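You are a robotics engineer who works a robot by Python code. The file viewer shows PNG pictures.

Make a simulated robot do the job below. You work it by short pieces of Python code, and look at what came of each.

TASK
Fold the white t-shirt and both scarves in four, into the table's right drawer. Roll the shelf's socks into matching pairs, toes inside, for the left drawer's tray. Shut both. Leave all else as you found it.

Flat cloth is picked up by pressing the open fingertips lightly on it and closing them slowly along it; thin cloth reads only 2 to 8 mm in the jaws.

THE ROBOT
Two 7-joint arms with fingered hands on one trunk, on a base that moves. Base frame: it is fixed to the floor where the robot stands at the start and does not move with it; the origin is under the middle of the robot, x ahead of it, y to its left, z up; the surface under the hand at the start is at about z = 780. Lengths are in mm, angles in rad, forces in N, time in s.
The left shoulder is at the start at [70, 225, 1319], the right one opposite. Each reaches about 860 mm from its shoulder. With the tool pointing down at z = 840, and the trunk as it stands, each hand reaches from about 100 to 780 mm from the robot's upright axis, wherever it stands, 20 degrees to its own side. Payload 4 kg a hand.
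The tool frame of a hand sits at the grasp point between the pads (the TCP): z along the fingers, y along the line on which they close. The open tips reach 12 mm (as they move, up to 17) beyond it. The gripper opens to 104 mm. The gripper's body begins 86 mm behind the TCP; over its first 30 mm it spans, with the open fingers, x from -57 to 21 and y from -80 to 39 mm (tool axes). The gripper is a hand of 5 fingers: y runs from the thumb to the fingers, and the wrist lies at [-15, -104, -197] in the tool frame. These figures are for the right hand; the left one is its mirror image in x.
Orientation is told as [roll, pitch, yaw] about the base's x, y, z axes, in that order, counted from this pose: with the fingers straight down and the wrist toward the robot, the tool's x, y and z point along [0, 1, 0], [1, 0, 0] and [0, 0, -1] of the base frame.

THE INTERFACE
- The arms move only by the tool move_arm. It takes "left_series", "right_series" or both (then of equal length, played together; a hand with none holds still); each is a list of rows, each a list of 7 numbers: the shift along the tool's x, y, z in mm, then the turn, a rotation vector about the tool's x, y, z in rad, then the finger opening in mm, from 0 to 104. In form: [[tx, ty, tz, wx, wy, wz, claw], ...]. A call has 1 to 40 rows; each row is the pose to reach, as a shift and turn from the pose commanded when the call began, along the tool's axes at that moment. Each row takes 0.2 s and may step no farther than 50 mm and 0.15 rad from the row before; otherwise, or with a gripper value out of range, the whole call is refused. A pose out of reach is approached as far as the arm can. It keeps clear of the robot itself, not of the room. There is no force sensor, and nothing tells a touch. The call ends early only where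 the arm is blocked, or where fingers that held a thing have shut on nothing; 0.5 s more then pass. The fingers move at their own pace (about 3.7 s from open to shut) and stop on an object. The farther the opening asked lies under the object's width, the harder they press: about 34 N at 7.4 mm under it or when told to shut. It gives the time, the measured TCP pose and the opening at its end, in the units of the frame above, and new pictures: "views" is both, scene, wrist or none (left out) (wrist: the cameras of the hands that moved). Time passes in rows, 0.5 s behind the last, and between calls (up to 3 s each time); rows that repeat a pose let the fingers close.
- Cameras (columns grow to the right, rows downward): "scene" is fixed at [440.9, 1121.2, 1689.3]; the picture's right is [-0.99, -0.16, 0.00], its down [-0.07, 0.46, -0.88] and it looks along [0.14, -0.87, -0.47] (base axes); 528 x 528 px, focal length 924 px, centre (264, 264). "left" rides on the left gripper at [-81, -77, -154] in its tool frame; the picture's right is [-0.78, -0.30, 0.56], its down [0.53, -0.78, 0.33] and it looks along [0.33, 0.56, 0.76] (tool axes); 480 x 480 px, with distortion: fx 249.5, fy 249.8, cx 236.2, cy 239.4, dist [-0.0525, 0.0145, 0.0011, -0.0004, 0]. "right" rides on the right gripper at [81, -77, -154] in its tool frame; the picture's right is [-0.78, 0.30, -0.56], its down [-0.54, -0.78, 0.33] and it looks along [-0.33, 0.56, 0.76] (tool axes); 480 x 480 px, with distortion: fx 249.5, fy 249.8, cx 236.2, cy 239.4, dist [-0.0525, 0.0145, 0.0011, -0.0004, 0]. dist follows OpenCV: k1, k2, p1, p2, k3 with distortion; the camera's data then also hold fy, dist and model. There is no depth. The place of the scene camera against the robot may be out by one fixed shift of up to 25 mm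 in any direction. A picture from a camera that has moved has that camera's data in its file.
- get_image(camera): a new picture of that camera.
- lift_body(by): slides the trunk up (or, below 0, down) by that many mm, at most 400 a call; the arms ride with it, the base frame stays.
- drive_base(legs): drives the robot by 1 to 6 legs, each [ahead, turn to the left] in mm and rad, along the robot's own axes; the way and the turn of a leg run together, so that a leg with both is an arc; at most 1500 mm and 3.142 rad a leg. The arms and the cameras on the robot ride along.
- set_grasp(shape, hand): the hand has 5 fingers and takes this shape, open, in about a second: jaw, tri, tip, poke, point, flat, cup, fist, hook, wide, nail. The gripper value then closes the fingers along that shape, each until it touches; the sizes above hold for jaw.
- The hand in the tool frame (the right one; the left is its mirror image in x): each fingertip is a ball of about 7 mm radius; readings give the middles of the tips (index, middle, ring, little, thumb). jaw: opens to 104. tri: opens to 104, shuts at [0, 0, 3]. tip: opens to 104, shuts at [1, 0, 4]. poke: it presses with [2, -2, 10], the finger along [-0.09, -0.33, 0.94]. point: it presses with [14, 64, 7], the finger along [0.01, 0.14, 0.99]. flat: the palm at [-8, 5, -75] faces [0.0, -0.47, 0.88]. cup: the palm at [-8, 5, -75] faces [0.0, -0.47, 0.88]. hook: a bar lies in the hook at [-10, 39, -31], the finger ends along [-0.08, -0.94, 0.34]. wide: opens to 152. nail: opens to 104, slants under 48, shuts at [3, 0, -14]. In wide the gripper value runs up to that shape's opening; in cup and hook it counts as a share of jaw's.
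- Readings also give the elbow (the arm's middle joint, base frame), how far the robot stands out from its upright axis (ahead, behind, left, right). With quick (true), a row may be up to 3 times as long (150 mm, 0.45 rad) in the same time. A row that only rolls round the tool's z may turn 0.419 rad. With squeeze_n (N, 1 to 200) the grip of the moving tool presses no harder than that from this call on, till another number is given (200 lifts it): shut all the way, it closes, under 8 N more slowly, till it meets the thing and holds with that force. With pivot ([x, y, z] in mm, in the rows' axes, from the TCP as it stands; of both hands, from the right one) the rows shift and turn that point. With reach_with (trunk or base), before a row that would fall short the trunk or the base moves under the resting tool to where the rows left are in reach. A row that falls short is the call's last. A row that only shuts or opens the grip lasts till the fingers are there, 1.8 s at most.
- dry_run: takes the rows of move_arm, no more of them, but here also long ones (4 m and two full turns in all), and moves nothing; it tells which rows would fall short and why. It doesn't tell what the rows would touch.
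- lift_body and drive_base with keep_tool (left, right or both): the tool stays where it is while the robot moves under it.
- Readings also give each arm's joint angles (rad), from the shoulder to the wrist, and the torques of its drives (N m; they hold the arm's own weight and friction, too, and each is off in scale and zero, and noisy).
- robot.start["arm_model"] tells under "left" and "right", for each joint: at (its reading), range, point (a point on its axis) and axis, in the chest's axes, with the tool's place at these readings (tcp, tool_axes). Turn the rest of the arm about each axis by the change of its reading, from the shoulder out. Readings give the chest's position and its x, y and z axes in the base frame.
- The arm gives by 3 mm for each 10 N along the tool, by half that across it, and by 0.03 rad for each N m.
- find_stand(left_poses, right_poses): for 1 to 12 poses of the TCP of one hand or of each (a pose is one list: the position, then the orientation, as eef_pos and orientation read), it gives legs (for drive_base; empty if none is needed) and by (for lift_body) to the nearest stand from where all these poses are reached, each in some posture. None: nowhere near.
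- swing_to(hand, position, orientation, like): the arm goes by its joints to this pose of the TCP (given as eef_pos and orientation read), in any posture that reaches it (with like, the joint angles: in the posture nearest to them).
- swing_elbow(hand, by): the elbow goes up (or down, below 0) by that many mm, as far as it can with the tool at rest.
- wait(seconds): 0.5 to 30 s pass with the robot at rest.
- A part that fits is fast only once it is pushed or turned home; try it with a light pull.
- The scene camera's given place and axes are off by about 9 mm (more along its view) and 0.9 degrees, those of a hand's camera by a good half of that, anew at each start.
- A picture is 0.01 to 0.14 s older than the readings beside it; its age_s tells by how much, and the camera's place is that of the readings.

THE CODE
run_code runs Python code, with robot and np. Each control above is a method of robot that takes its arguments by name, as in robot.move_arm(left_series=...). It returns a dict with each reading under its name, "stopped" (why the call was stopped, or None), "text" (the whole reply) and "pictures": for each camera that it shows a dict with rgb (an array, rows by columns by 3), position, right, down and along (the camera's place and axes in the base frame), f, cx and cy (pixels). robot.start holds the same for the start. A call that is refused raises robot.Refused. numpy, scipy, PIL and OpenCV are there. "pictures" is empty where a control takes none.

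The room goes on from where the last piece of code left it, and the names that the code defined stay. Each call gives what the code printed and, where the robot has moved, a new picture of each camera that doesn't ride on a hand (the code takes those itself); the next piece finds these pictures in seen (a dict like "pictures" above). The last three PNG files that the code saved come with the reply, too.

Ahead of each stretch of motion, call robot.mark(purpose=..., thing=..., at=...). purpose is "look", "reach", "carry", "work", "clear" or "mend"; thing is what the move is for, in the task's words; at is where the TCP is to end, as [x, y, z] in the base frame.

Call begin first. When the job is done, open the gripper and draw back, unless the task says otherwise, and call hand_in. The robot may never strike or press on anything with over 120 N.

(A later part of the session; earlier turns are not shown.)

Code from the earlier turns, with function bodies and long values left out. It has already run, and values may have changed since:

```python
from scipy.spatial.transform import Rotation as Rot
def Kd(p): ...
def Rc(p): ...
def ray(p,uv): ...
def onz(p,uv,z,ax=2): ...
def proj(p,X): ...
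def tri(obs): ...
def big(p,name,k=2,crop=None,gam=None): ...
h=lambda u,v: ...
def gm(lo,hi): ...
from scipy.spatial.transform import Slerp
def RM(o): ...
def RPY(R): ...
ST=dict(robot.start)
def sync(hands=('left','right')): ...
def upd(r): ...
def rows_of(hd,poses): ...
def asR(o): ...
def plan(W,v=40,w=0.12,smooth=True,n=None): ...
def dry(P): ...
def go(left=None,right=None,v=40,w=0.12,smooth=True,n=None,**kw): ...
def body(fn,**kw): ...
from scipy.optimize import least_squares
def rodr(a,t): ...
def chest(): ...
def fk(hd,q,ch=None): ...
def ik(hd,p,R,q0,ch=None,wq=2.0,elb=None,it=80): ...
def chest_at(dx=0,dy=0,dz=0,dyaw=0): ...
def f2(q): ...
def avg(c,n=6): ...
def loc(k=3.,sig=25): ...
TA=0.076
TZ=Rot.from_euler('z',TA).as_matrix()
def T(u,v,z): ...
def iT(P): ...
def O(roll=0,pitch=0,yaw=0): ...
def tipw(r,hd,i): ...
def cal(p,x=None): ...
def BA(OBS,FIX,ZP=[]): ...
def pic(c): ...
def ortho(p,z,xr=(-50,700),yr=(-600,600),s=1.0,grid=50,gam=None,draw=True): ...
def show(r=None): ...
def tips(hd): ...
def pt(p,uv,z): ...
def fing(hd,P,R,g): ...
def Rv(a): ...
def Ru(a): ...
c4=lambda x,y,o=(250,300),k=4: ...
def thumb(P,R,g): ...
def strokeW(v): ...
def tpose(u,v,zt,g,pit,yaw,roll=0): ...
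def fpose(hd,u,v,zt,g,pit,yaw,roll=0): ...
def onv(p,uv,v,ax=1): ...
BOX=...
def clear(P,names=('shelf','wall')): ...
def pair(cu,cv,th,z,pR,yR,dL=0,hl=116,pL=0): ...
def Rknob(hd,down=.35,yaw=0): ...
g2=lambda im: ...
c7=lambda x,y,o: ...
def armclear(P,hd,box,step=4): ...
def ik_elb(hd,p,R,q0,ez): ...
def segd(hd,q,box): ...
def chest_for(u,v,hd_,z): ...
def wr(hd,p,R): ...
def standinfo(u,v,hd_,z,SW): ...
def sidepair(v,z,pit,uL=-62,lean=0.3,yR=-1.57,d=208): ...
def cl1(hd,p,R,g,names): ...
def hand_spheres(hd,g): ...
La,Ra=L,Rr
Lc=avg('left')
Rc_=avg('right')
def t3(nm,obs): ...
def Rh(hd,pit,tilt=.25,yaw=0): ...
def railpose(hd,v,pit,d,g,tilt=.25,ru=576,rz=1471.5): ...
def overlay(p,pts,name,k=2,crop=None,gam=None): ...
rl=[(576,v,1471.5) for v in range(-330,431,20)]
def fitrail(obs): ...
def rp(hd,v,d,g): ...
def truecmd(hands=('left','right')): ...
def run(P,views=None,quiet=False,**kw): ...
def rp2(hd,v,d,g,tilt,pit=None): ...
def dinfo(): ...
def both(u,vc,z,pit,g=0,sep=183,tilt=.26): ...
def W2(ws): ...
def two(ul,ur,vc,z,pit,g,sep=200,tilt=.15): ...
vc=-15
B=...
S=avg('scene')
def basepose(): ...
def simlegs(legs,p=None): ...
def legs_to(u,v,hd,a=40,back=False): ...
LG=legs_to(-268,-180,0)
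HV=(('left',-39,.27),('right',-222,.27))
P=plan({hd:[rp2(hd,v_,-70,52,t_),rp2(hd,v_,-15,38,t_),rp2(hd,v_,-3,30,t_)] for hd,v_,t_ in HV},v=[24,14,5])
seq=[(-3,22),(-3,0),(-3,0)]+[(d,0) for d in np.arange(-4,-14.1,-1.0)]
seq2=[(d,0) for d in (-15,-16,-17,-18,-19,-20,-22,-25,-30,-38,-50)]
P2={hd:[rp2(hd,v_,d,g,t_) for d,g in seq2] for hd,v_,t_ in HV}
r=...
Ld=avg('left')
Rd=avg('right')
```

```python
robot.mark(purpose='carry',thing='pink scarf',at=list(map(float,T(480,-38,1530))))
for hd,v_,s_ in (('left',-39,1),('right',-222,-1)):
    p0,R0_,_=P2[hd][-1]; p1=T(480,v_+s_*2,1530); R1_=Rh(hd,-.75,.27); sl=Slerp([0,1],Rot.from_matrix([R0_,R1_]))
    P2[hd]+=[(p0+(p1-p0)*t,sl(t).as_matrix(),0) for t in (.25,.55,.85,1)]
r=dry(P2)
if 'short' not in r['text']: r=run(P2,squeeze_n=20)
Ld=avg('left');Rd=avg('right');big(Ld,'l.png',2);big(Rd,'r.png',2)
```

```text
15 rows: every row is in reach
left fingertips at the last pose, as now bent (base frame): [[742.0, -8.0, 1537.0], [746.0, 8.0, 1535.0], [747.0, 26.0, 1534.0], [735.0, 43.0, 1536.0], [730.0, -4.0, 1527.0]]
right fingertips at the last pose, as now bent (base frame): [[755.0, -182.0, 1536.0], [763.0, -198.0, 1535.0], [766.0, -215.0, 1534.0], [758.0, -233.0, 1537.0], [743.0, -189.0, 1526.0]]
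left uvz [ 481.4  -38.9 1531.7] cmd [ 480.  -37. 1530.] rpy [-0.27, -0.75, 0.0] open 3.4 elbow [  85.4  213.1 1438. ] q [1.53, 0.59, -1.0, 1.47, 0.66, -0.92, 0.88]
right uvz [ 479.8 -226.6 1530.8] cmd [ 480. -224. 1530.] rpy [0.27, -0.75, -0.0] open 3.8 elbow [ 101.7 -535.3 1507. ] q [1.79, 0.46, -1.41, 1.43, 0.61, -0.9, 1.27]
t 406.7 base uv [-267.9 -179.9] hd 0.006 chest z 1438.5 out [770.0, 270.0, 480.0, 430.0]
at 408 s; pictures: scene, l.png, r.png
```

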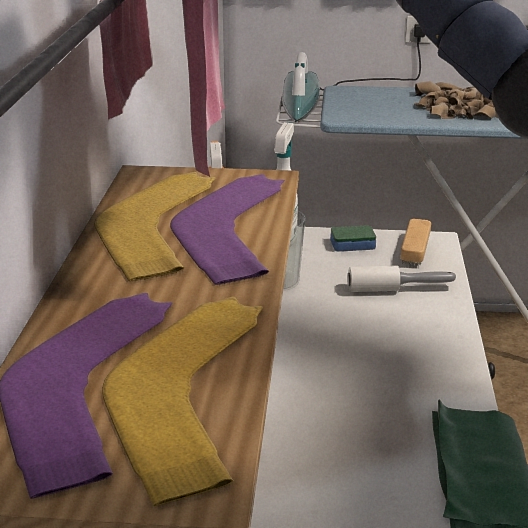

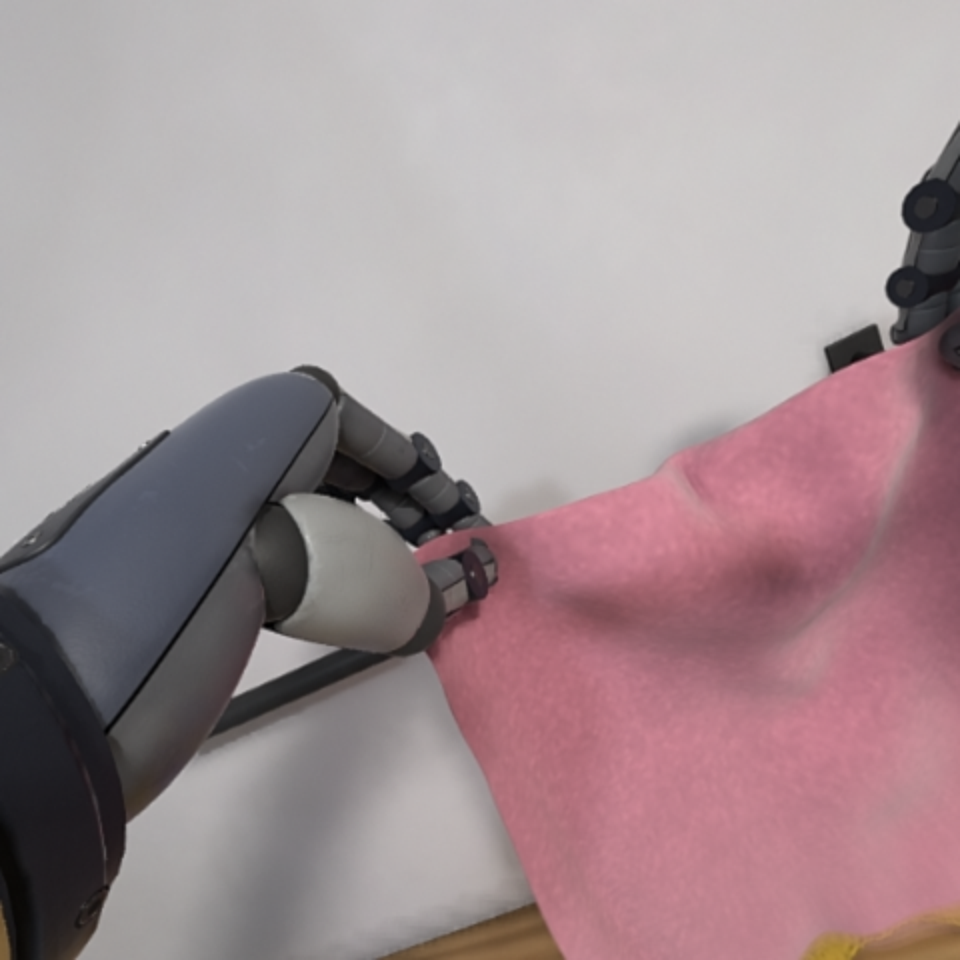

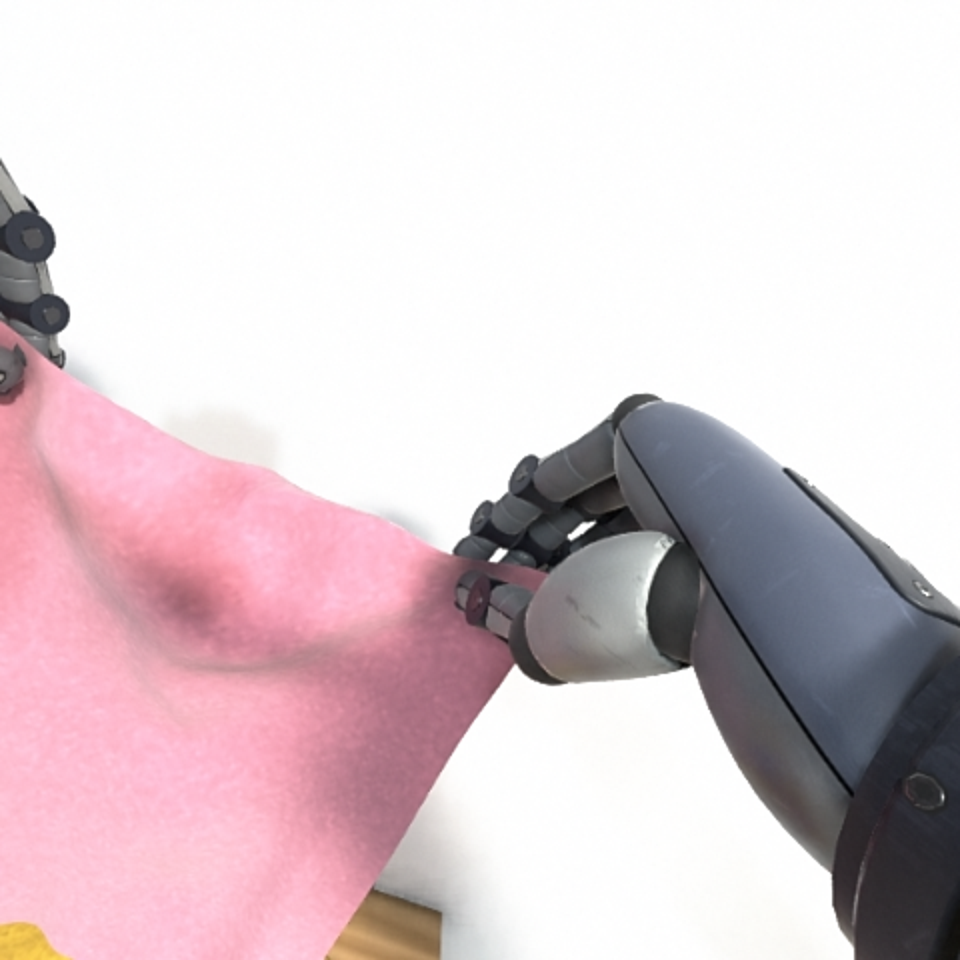

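```python
r=body('drive_base',legs=[[-225,0],[0,-.13]])
r=body('lift_body',by=-170)
S=avg('scene');big(S,'s.png',3,crop=(260,0,470,400),gam=lambda a:(255*(a/255.)**.7).astype(np.uint8))
Ld=avg('left');Rd=avg('right');big(Ld,'l.png',2);big(Rd,'r.png',2)
```

```text
left uvz [ 270.3 -140.  1532.2] cmd [ 270.3 -140.  1532.2] rpy [-0.27, -0.75, -0.13] open 3.4 elbow [ -88.8  164.2 1438. ] q [1.53, 0.59, -0.99, 1.48, 0.66, -0.92, 0.88]
right uvz [ 245.4 -327.  1531.1] cmd [ 245.4 -327.  1531.1] rpy [0.28, -0.75, -0.13] open 2.7 elbow [-168.6 -580.9 1507. ] q [1.79, 0.46, -1.41, 1.43, 0.61, -0.9, 1.27]
t 410.6 base uv [-489.3 -182.6] hd -0.126 chest z 1438.5 out [770.0, 270.0, 470.0, 430.0]
left uvz [ 270.7 -136.5 1362.9] cmd [ 270.7 -136.5 1362.9] rpy [-0.27, -0.75, -0.13] open 3.4 elbow [ -88.9  163.2 1268. ] q [1.52, 0.59, -0.99, 1.48, 0.65, -0.93, 0.88]
right uvz [ 246.1 -322.5 1361.8] cmd [ 246.1 -322.5 1361.8] rpy [0.27, -0.75, -0.13] open 2.7 elbow [-167.5 -580.  1337. ] q [1.78, 0.46, -1.4, 1.43, 0.6, -0.9, 1.27]
t 413.4 base uv [-489.2 -182.6] hd -0.126 chest z 1271.0 out [770.0, 270.0, 480.0, 430.0]
at 414 s; pictures: scene, s.png, l.png, r.png
```

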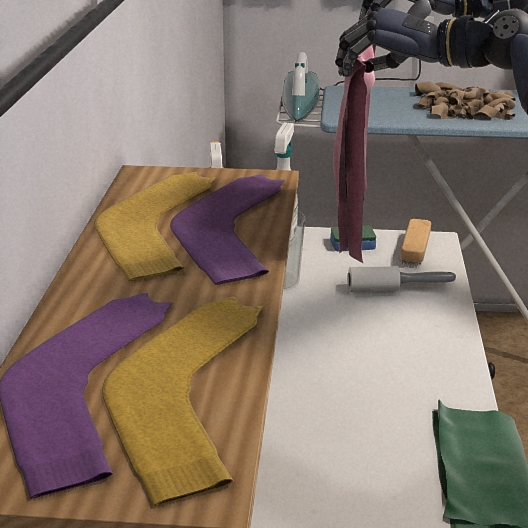

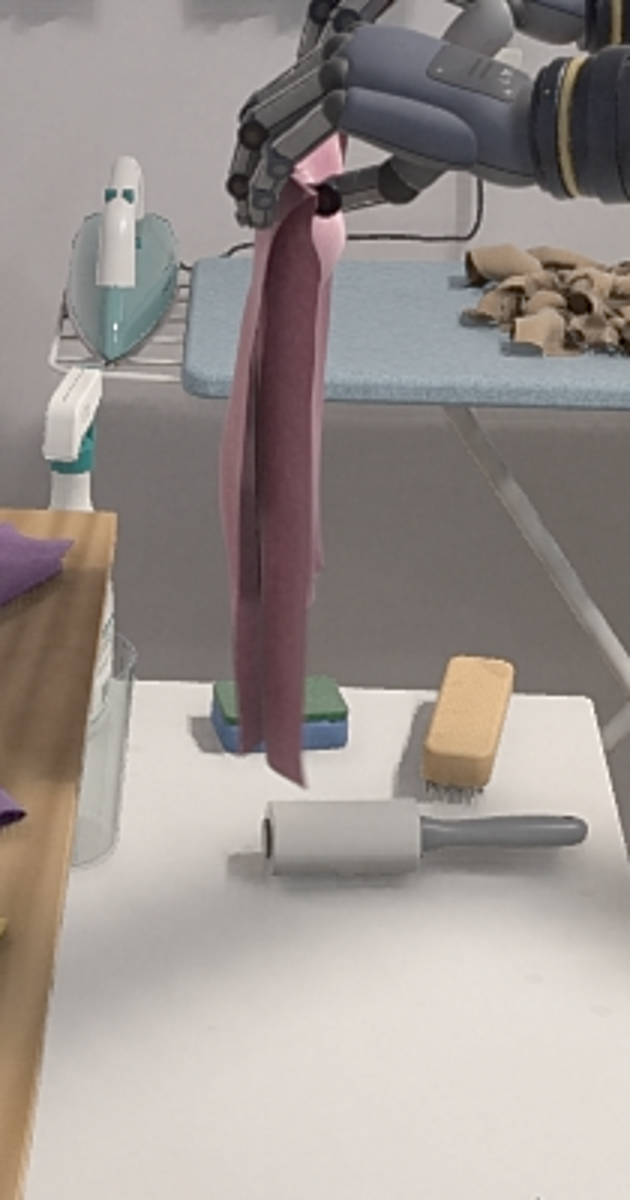

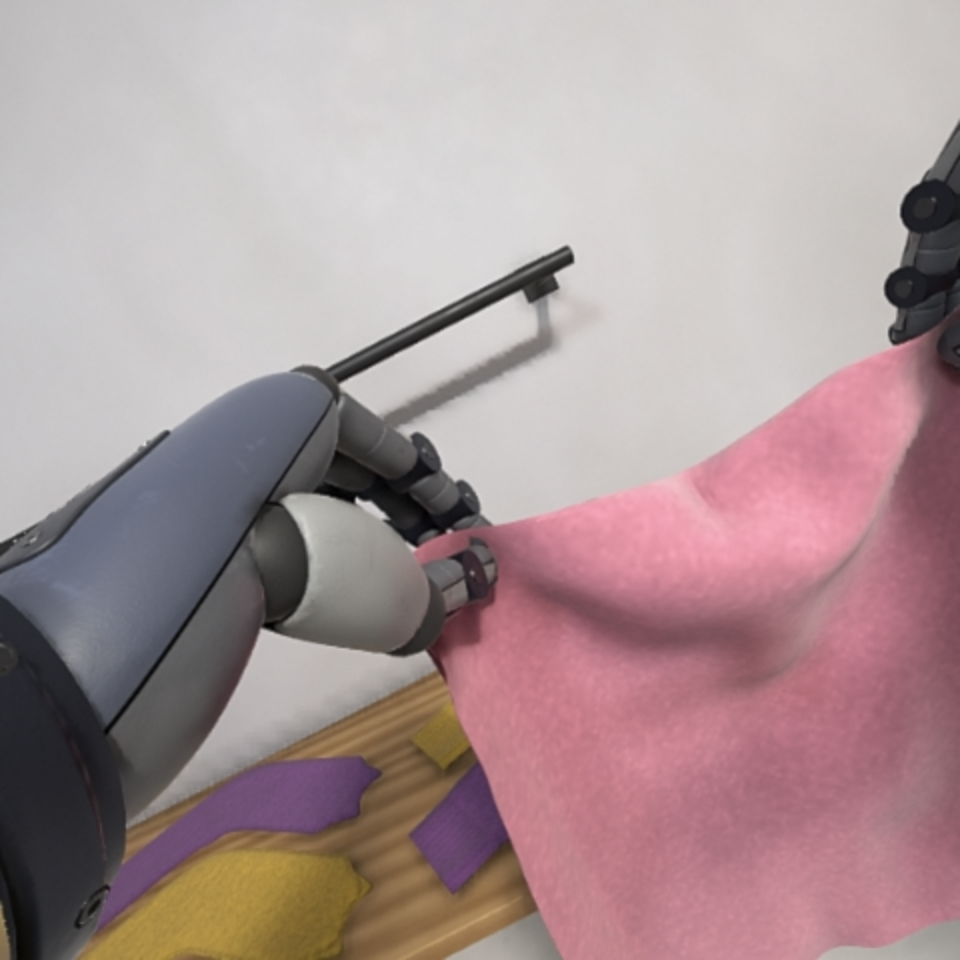

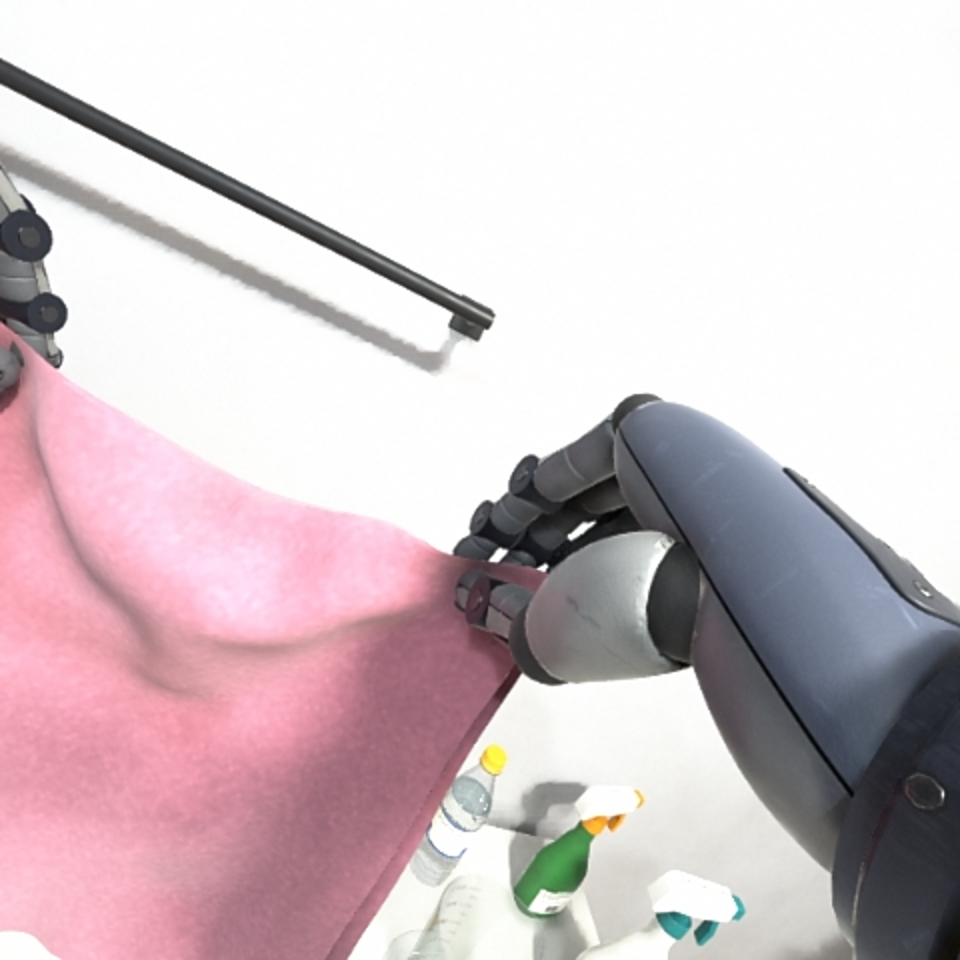

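```python
print(onv(S,(260+305/3,786/3),-97,1),onv(S,(260+245/3,754/3),-97,1))
vc=-312; sp=193
robot.mark(purpose='carry',thing='pink scarf',at=list(map(float,T(35,vc+sp/2,954))))
A=[both(272,-275,1220,-.72,sep=191),both(285,vc,1095,-.7,sep=sp),both(265,vc,1058,-.7,sep=sp),both(170,vc,1012,-.65,sep=sp),both(35,vc,954,-.5,sep=sp)]
B=[both(42,vc,922,-.4,sep=sp),both(70,vc,886,-.25,sep=sp),both(115,vc,843,-.08,sep=sp),both(158,vc,813,.06,sep=sp),both(176,vc,802,.12,sep=sp),both(206,vc,802,0,g=30,sep=sp)]
P=plan(W2(A+B),v=[32,28,12,18,18,12,12,14,12,8,8]);clear(P,('shelf','table'));r=dry(P)
P=plan(W2(A),v=[32,28,12,18,18])
if 'short' not in r['text']: r=run(P)
S=avg('scene');Ld=avg('left');Rd=avg('right');big(Ld,'l.png',2);big(S,'s.png',4,crop=(300,200,528,448))
```

```text
[ 245.2  -97.  1078.2] [ 275.4  -97.  1094.6]
clearance {'left-shelf': (52.7, 9, 18), 'left-table': (6.1, 46, 18), 'right-shelf': (54.1, 9, 9), 'right-table': (6.1, 46, 18), 'hands': (65.6, 2)}
49 rows: every row is in reach
left fingertips at the last pose, as now bent (base frame): [[483.0, -205.0, 798.0], [480.0, -189.0, 795.0], [480.0, -172.0, 794.0], [475.0, -155.0, 802.0], [470.0, -202.0, 800.0]]
right fingertips at the last pose, as now bent (base frame): [[497.0, -385.0, 798.0], [496.0, -402.0, 795.0], [499.0, -418.0, 795.0], [496.0, -436.0, 802.0], [485.0, -392.0, 800.0]]
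left uvz [  34.7 -215.3  952.7] cmd [  35.  -215.5  954. ] rpy [-0.26, -0.5, 0.0] open 3.6 elbow [-195.8  154.3 1033. ] q [0.63, 0.52, -1.25, 2.06, -0.34, -1.33, 1.53]
right uvz [  35.  -408.8  953.3] cmd [  35.  -408.5  954. ] rpy [0.26, -0.5, -0.0] open 2.7 elbow [-352.  -698.3 1127. ] q [0.7, 1.01, -1.23, 2.06, -0.13, -0.69, 1.56]
t 420.3 base uv [-489.2 -182.6] hd -0.126 chest z 1268.8 out [580.0, 270.0, 440.0, 570.0]
at 420 s; pictures: scene, l.png, s.png
```

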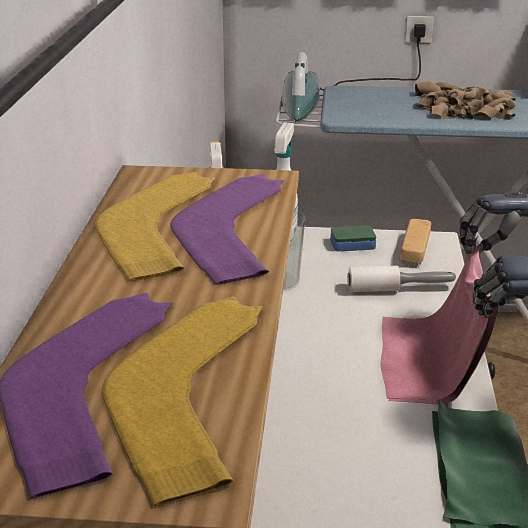

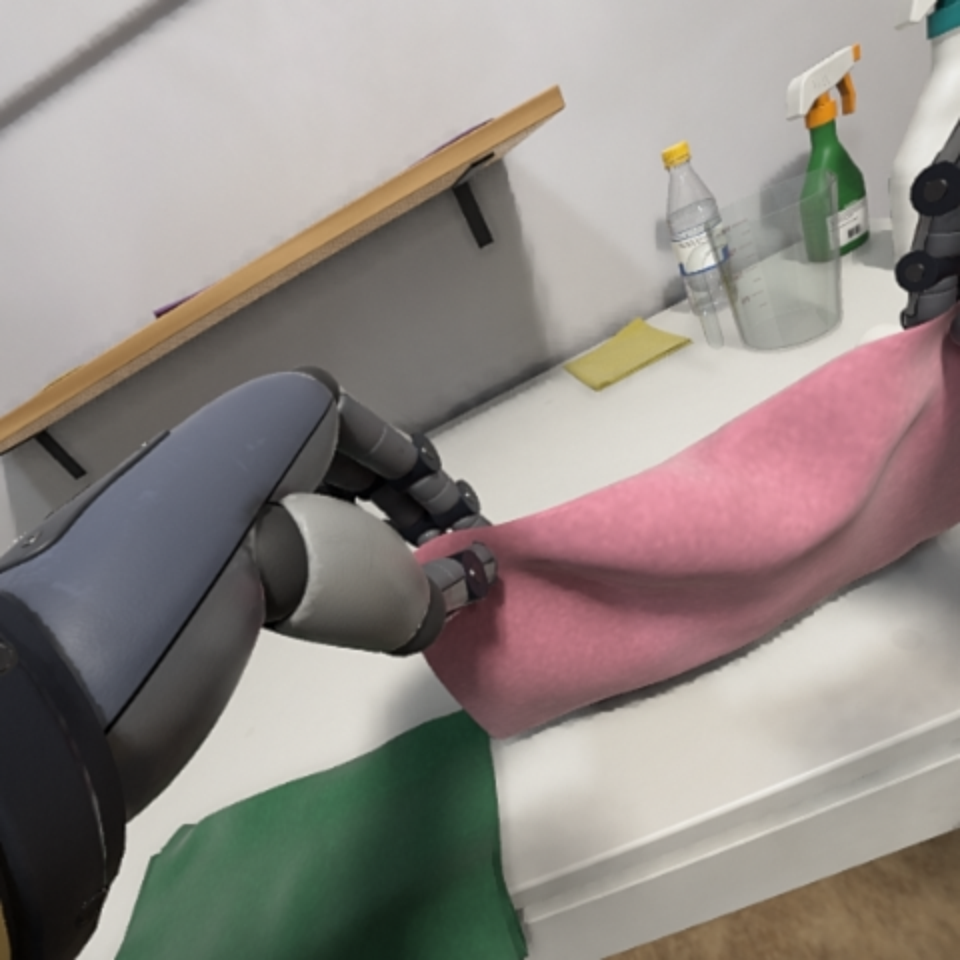

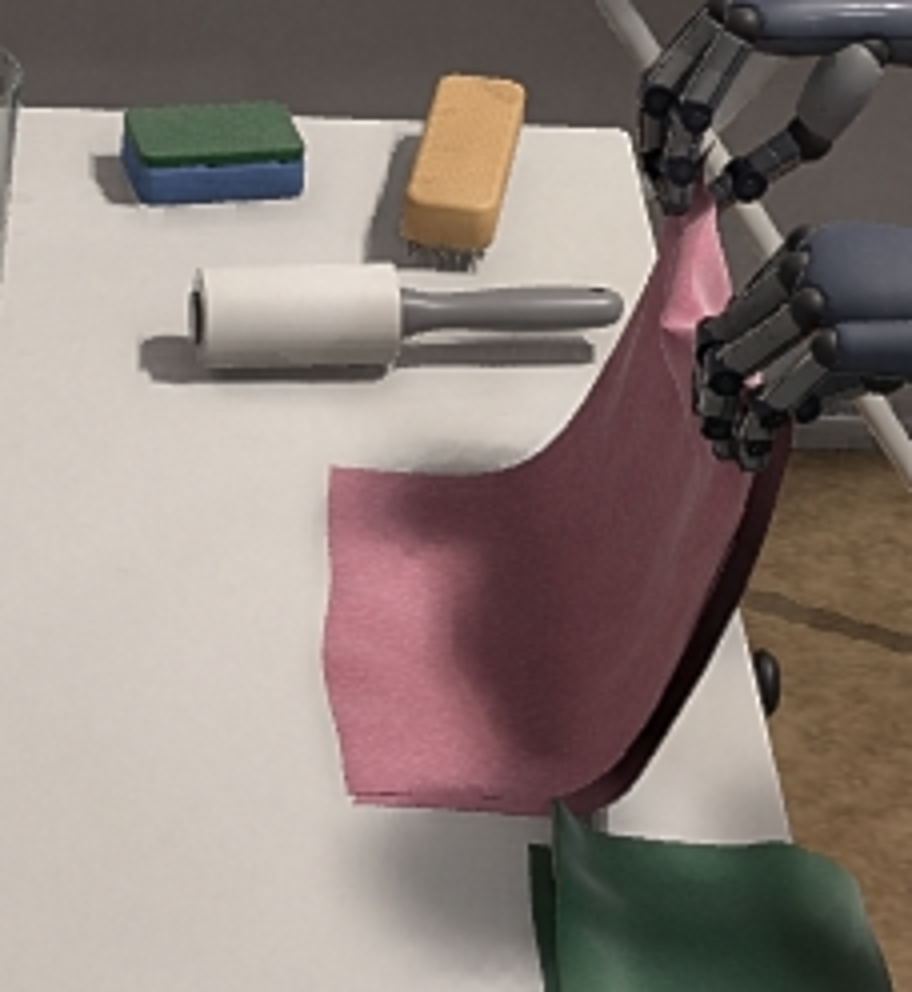

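```python
e1=pt(S,(300+331/4,200+466/4),784); e2=pt(S,(300+350/4,200+797/4),784); e3=pt(S,(300+324/4,200+660/4),784); print(e1,e2,e3)
du=float(np.clip((e1[0]+e2[0])/2-182.2,-15,15)); print(du)
robot.mark(purpose='work',thing='pink scarf',at=list(map(float,T(176+du,vc+sp/2,802))))
kw=dict(sep=sp)
B=[both(42+du/2,vc,922,-.4,**kw),both(70+du/2,vc,886,-.25,**kw),both(115+du,vc,843,-.08,**kw),both(157+du,vc,813,.06,**kw),both(176+du,vc,802,.13,**kw),
   both(176+du,vc,802,.12,g=26,**kw),both(204+du,vc,802,0,g=30,**kw),both(203+du,vc,820,-.1,g=45,**kw),both(155,vc,850,-.1,g=56,**kw)]
P=plan(W2(B),v=[12,12,14,12,7,8,7,10,16],w=.1,n=[0,0,0,0,0,4,2,0,0]);clear(P,('shelf','table'));r=dry(P)
if 'short' not in r['text']: r=run(P)
S=avg('scene');Ld=avg('left');Rd=avg('right');big(S,'s.png',4,crop=(300,200,528,448))
ortho(Ld,788,xr=(-30,260),yr=(-500,-100),s=2).save('ol.png'); ortho(Rd,788,xr=(-30,260),yr=(-500,-100),s=2).save('or.png')
```

```text
[ 189.5 -440.2  784. ] [ 187.9 -166.   784. ] [ 196.6 -269.3  784. ]
6.462682597205998
clearance {'left-shelf': (191.6, 30, 8), 'left-table': (4.8, 23, 18), 'right-shelf': (192.2, 30, 8), 'right-table': (4.8, 23, 18), 'hands': (67.6, 1)}
33 rows: every row is in reach
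left fingertips at the last pose, as now bent (base frame): [[432.0, -209.0, 847.0], [429.0, -193.0, 843.0], [429.0, -176.0, 843.0], [424.0, -159.0, 851.0], [420.0, -205.0, 849.0]]
right fingertips at the last pose, as now bent (base frame): [[446.0, -389.0, 847.0], [446.0, -406.0, 844.0], [448.0, -422.0, 844.0], [445.0, -440.0, 850.0], [434.0, -395.0, 848.0]]
left uvz [ 154.5 -215.4  848.7] cmd [ 155.  -215.5  850. ] rpy [-0.26, -0.1, -0.0] open 54.7 elbow [-145.6  102.4 1059. ] q [0.82, 0.37, -1.18, 1.37, 0.27, -0.95, 1.31]
right uvz [ 155.1 -409.2  849.1] cmd [ 155.  -408.5  850. ] rpy [0.26, -0.1, -0.0] open 54.3 elbow [-215.5 -617.4 1147. ] q [1.13, 0.61, -1.61, 1.26, 0.8, -0.47, 1.04]
t 428.1 base uv [-489.2 -182.6] hd -0.126 chest z 1268.9 out [730.0, 270.0, 400.0, 470.0]
at 428 s; pictures: scene, s.png, ol.png, or.png
```

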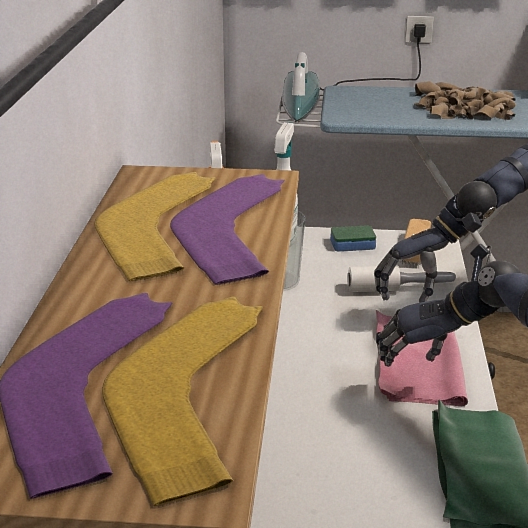

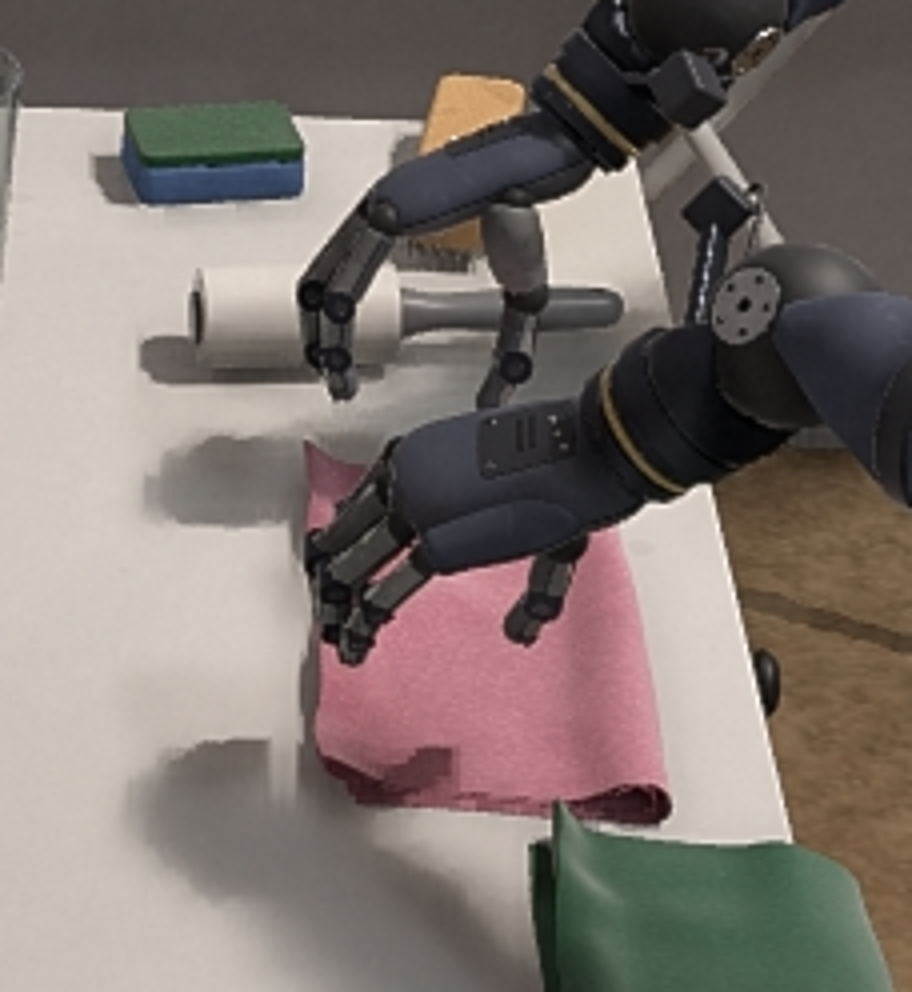

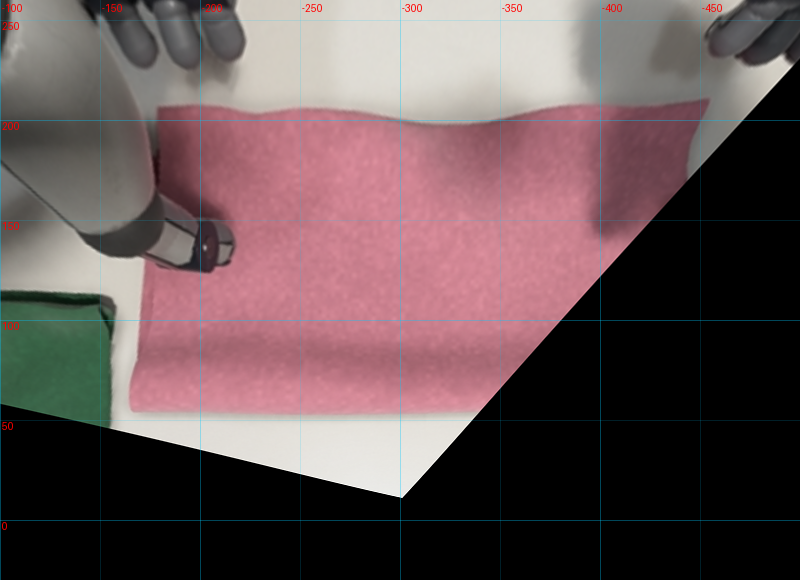

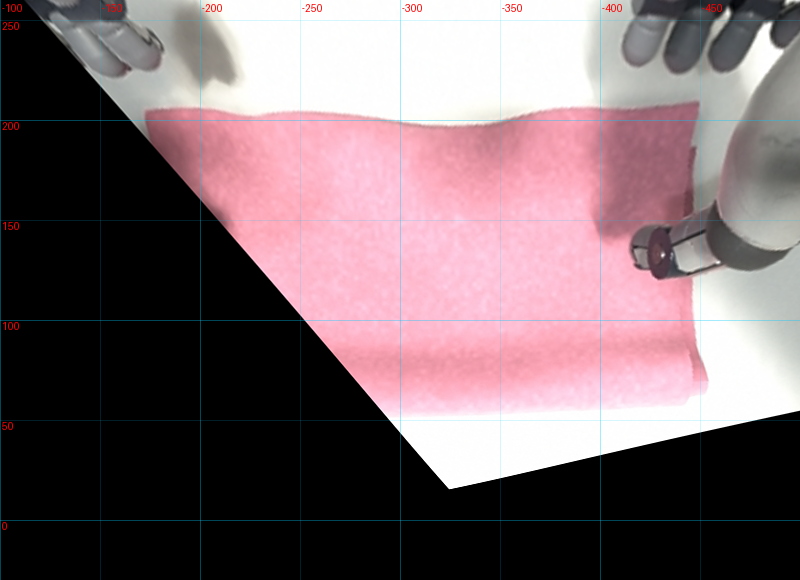

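```python
vc=-310
robot.mark(purpose='work',thing='pink scarf',at=list(map(float,T(53,-210,794))))
B=[two(142,144,vc,815,0,54),two(141,143,vc,794,0,54),two(141,143,vc,794,0,54),two(53,51,vc-3,794,0,54),two(53,51,vc-3,794,0,54),two(52,51,vc-3,815,-.05,54),two(50,50,vc,870,-.3,56)]
P=plan(W2(B),v=[14,8,8,10,8,10,20],w=.1,n=[0,0,1,0,1,0,0]);clear(P,('shelf','table'));r=dry(P)
if 'short' not in r['text']: r=run(P)
S=avg('scene');Ld=avg('left');Rd=avg('right');big(Rd,'r.png',2)
ortho(Ld,785,xr=(-80,200),yr=(-500,0),s=2).save('ol.png'); ortho(Rd,785,xr=(-80,200),yr=(-500,0),s=2).save('or.png')
```

```text
clearance {'left-shelf': (224.2, 1, 8), 'left-table': (0.4, 6, 9), 'right-shelf': (223.7, 1, 8), 'right-table': (0.4, 6, 9), 'hands': (37.8, 10)}
22 rows: every row is in reach
left fingertips at the last pose, as now bent (base frame): [[351.0, -209.0, 876.0], [351.0, -193.0, 873.0], [349.0, -176.0, 875.0], [348.0, -160.0, 885.0], [283.0, -209.0, 855.0]]
right fingertips at the last pose, as now bent (base frame): [[366.0, -396.0, 876.0], [368.0, -413.0, 874.0], [369.0, -430.0, 875.0], [369.0, -446.0, 885.0], [299.0, -407.0, 855.0]]
left uvz [  49.1 -210.4  868.9] cmd [  50. -210.  870.] rpy [-0.15, -0.3, 0.0] open 55.3 elbow [-182.3  134.1 1034. ] q [0.68, 0.46, -1.31, 1.82, -0.15, -1.3, 1.53]
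right uvz [  49.8 -410.5  868.6] cmd [  50. -410.  870.] rpy [0.15, -0.3, -0.0] open 55.1 elbow [-302.1 -675.  1122. ] q [0.86, 0.87, -1.46, 1.83, 0.03, -0.74, 1.5]
t 433.6 base uv [-489.2 -182.6] hd -0.126 chest z 1268.3 out [620.0, 270.0, 420.0, 530.0]
at 434 s; pictures: scene, r.png, ol.png, or.png
```

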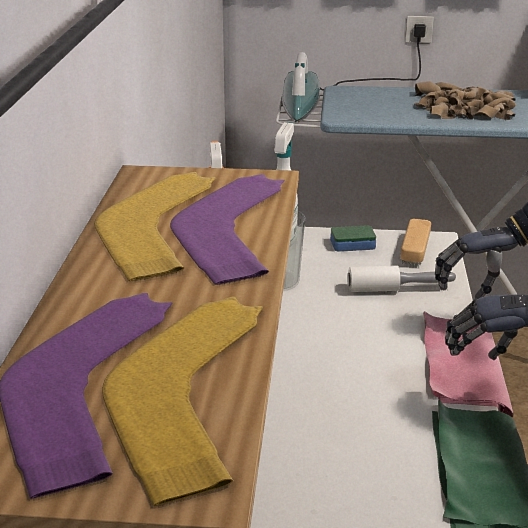

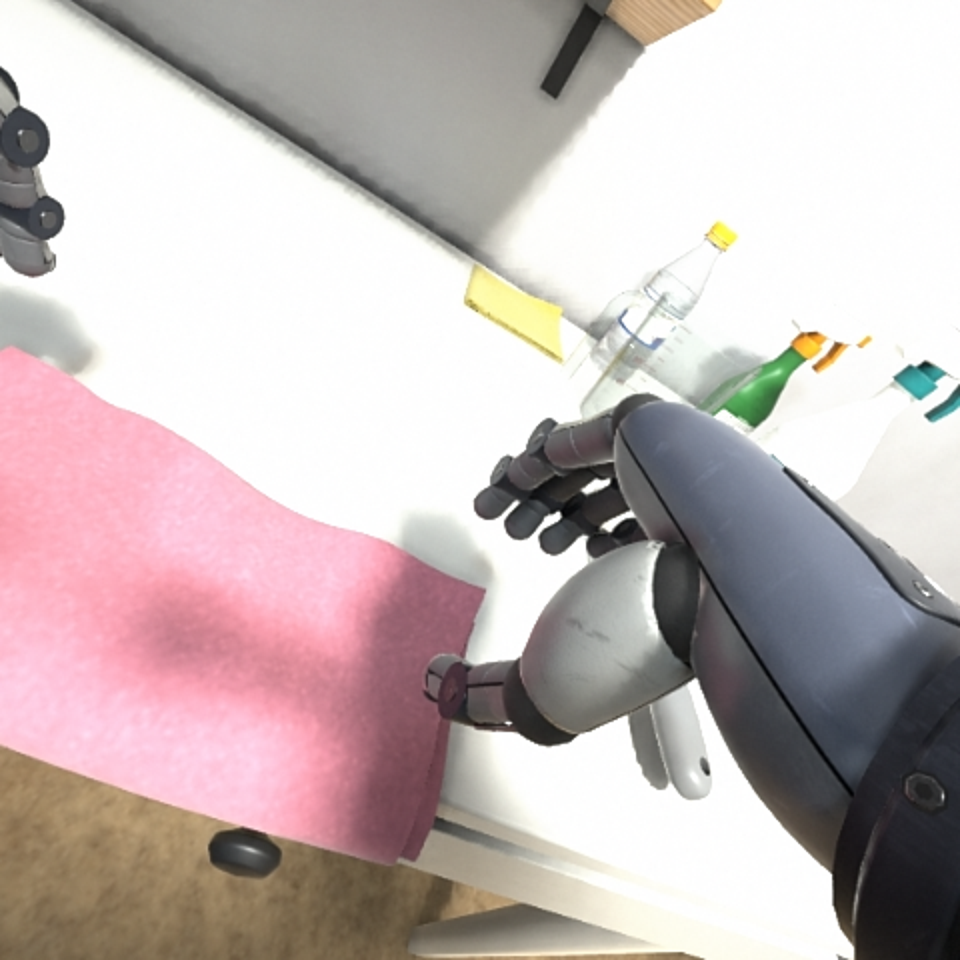

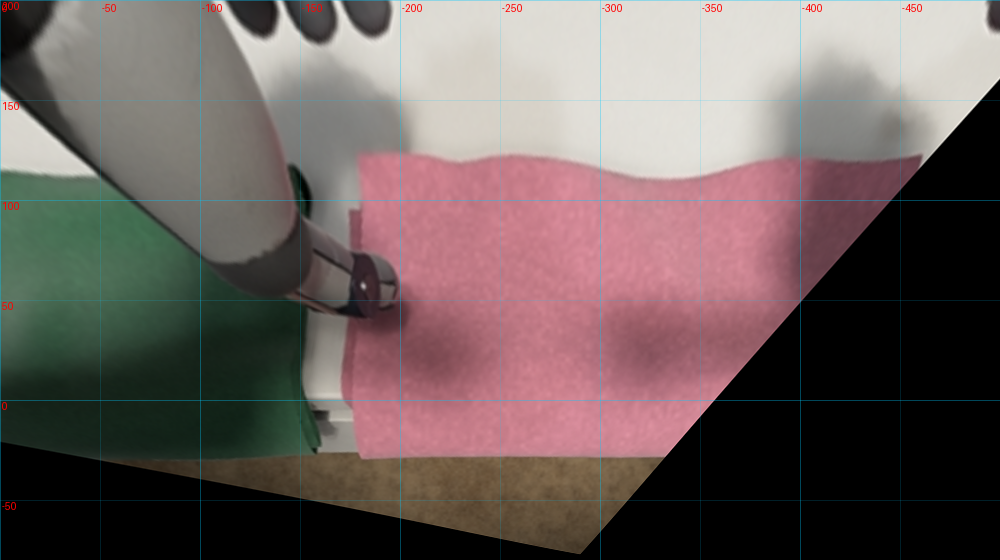

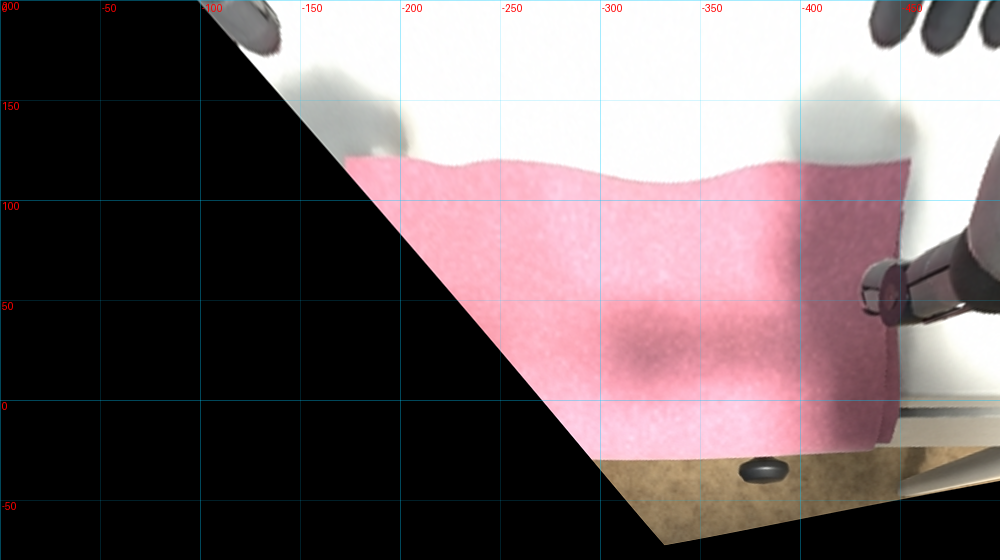

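```python
kn=pt(Rd,h(245,853),707); print('knob',kn, onv(Rd,h(245,853),-387,1))
robot.mark(purpose='reach',thing='right drawer',at=list(map(float,T(-11,-387,708))))
r=body('drive_base',legs=[[-60,.126],[-222,0]])
Ld=avg('left');Rd2=avg('right');big(Rd2,'r.png',2);big(Ld,'l.png',2)
```

```text
knob [ -22.5 -392.3  707. ] [ -29.  -387.   746.2]
left uvz [-236.7 -139.2  870.4] cmd [-236.7 -139.2  870.4] rpy [-0.15, -0.3, 0.13] open 55.3 elbow [-509.2  174.2 1034. ] q [0.67, 0.46, -1.3, 1.82, -0.15, -1.3, 1.53]
right uvz [-211.  -337.2  869.8] cmd [-211.  -337.2  869.8] rpy [0.15, -0.3, 0.13] open 55.1 elbow [-525.4 -644.  1121. ] q [0.86, 0.87, -1.46, 1.83, 0.03, -0.75, 1.5]
t 436.3 base uv [-770.8 -179.9] hd 0.005 chest z 1268.4 out [620.0, 270.0, 420.0, 530.0]
at 436 s; pictures: scene, r.png, l.png
```

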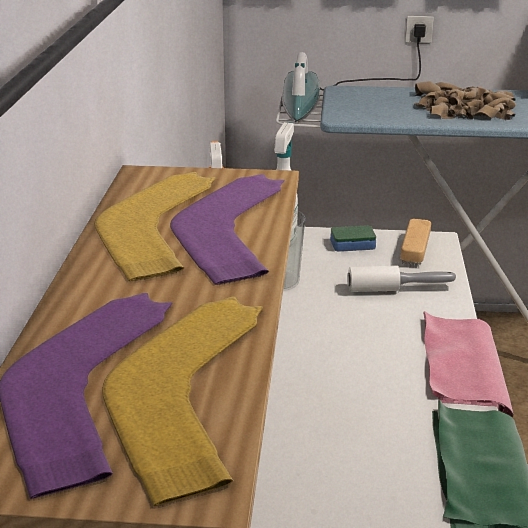

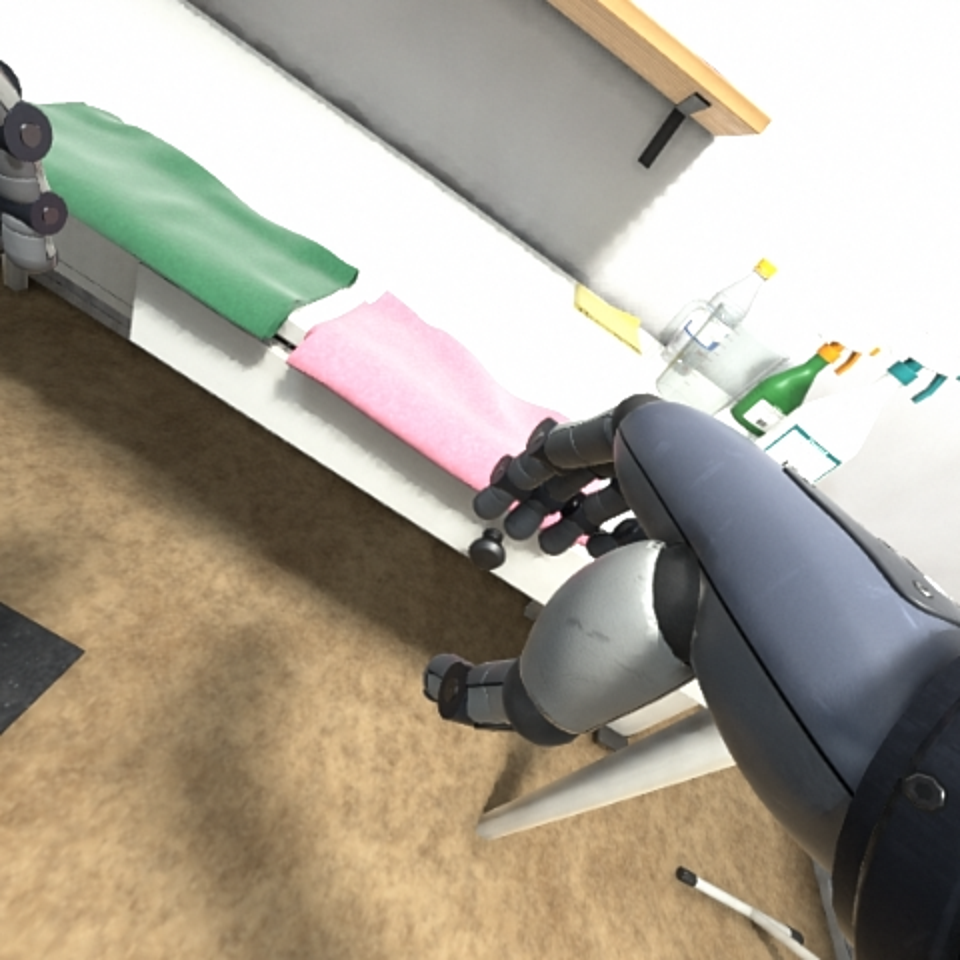

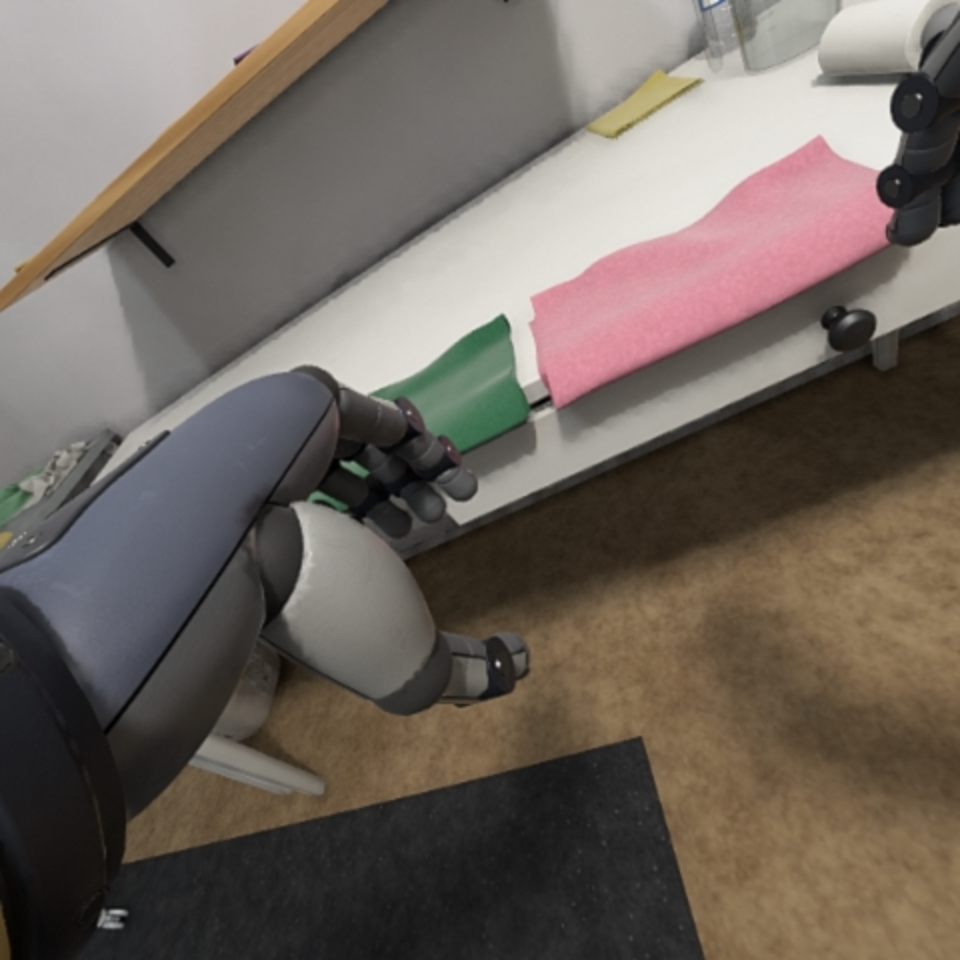

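```python
kn=t3('knob',[(Rd,(245,853)),(Rd2,(487,553)),(Ld,(852,330))])
t3('pink fold left',[(Rd2,(287,361)),(Ld,(556,408))])
t3('green fold right',[(Rd2,(266,340)),(Ld,(528,418))])
print('white thing',pt(Ld,h(113,918),5),pt(Ld,h(113,918),100),'mat corner',pt(Ld,h(641,737),5),pt(Ld,h(700,950),5),pt(Ld,h(130,862),5))
big(Ld,'l.png',10,crop=(30,435,90,480))
Le,Re=Ld,Rd2
```

```text
knob [ -22.4 -391.9  707. ] [0.4, 0.4, 0.7]
pink fold left [ -25.1 -170.4  763.9] [0.7, 0.7]
green fold right [ -13.6 -144.7  760. ] [0.0, 0.0]
white thing [-149.6 1477.4    5. ] [-169.1 1315.7  100. ] mat corner [-15.7  -5.9   5. ] [-311.8   -7.7    5. ] [ -26.4 1494.4    5. ]
at 436 s; pictures: l.png
```

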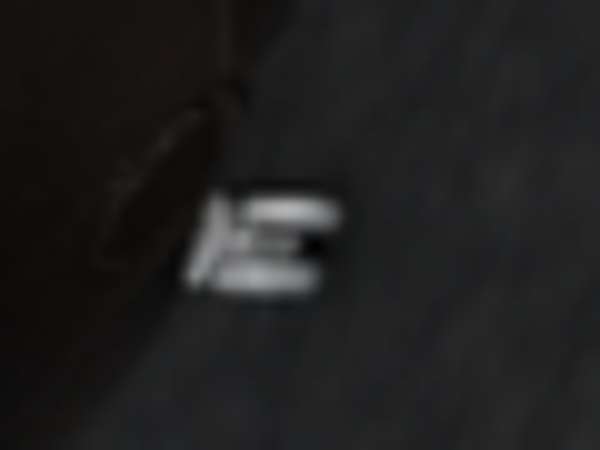

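```python
r=body('lift_body',by=-190,keep_tool='both')
Rk=Rknob('right',down=.3,yaw=.12)
zk=Rk[:,2]
Kp=T(-16,-392,708)
Wr=[(Kp-zk*95+[0,0,10],Rk,50),(Kp-zk*30,Rk,48),(Kp,Rk,46)]
Wl=[(T(-190,-70,880),Rh('left',-.6,.2),56),(T(-170,-60,880),Rh('left',-.7,.2),56),(T(-160,-60,880),Rh('left',-.75,.2),56)]
P=plan({'left':Wl,'right':Wr},v=[35,20,10],w=.13)
BOX['drawerNow']=([7,-745,667],[30,-30,746]); BOX['pinkover']=([-32,-450,757],[0,-170,790])
clear(P,('table','drawerNow','pinkover'))
Pp={hd:list(P[hd]) for hd in P}
for t in np.linspace(0,1,12)[1:]:
    Pp['right'].append((Kp+TZ@np.array([-360*t,0,0]),Rk,0)); Pp['left'].append(P['left'][-1])
clear(Pp,());r=dry(Pp)
```

```text
left uvz [-234.8 -139.4  869.9] cmd [-234.8 -139.4  869.9] rpy [-0.15, -0.3, 0.13] open 55.3 elbow [-449.6  167.6  906. ] q [0.95, 0.43, -1.1, 2.11, 0.19, -1.7, 1.33]
right uvz [-209.1 -336.7  869.6] cmd [-209.1 -336.7  869.6] rpy [0.15, -0.3, 0.13] open 55.1 elbow [-512.4 -670.  1021. ] q [1.25, 0.99, -1.39, 2.13, 0.57, -1.01, 1.26]
t 439.7 base uv [-770.8 -179.9] hd 0.005 chest z 1078.7 out [620.0, 270.0, 420.0, 560.0]
clearance {'left-table': (168.7, 20, 9), 'left-drawerNow': (197.8, 20, 9), 'left-pinkover': (174.5, 20, 0), 'right-table': (32.6, 20, 2), 'right-drawerNow': (5.9, 20, 0), 'right-pinkover': (22.0, 20, 4), 'hands': (54.9, 1)}
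clearance {'hands': (54.9, 1)}
31 rows: every row is in reach
left fingertips at the last pose, as now bent (base frame): [[124.0, -76.0, 901.0], [125.0, -59.0, 898.0], [123.0, -43.0, 899.0], [118.0, -26.0, 907.0], [72.0, -74.0, 852.0]]
right fingertips at the last pose, as now bent (base frame): [[-82.0, -453.0, 712.0], [-87.0, -454.0, 696.0], [-95.0, -456.0, 682.0], [-110.0, -462.0, 671.0], [-98.0, -384.0, 707.0]]
at 440 s; pictures: scene
```

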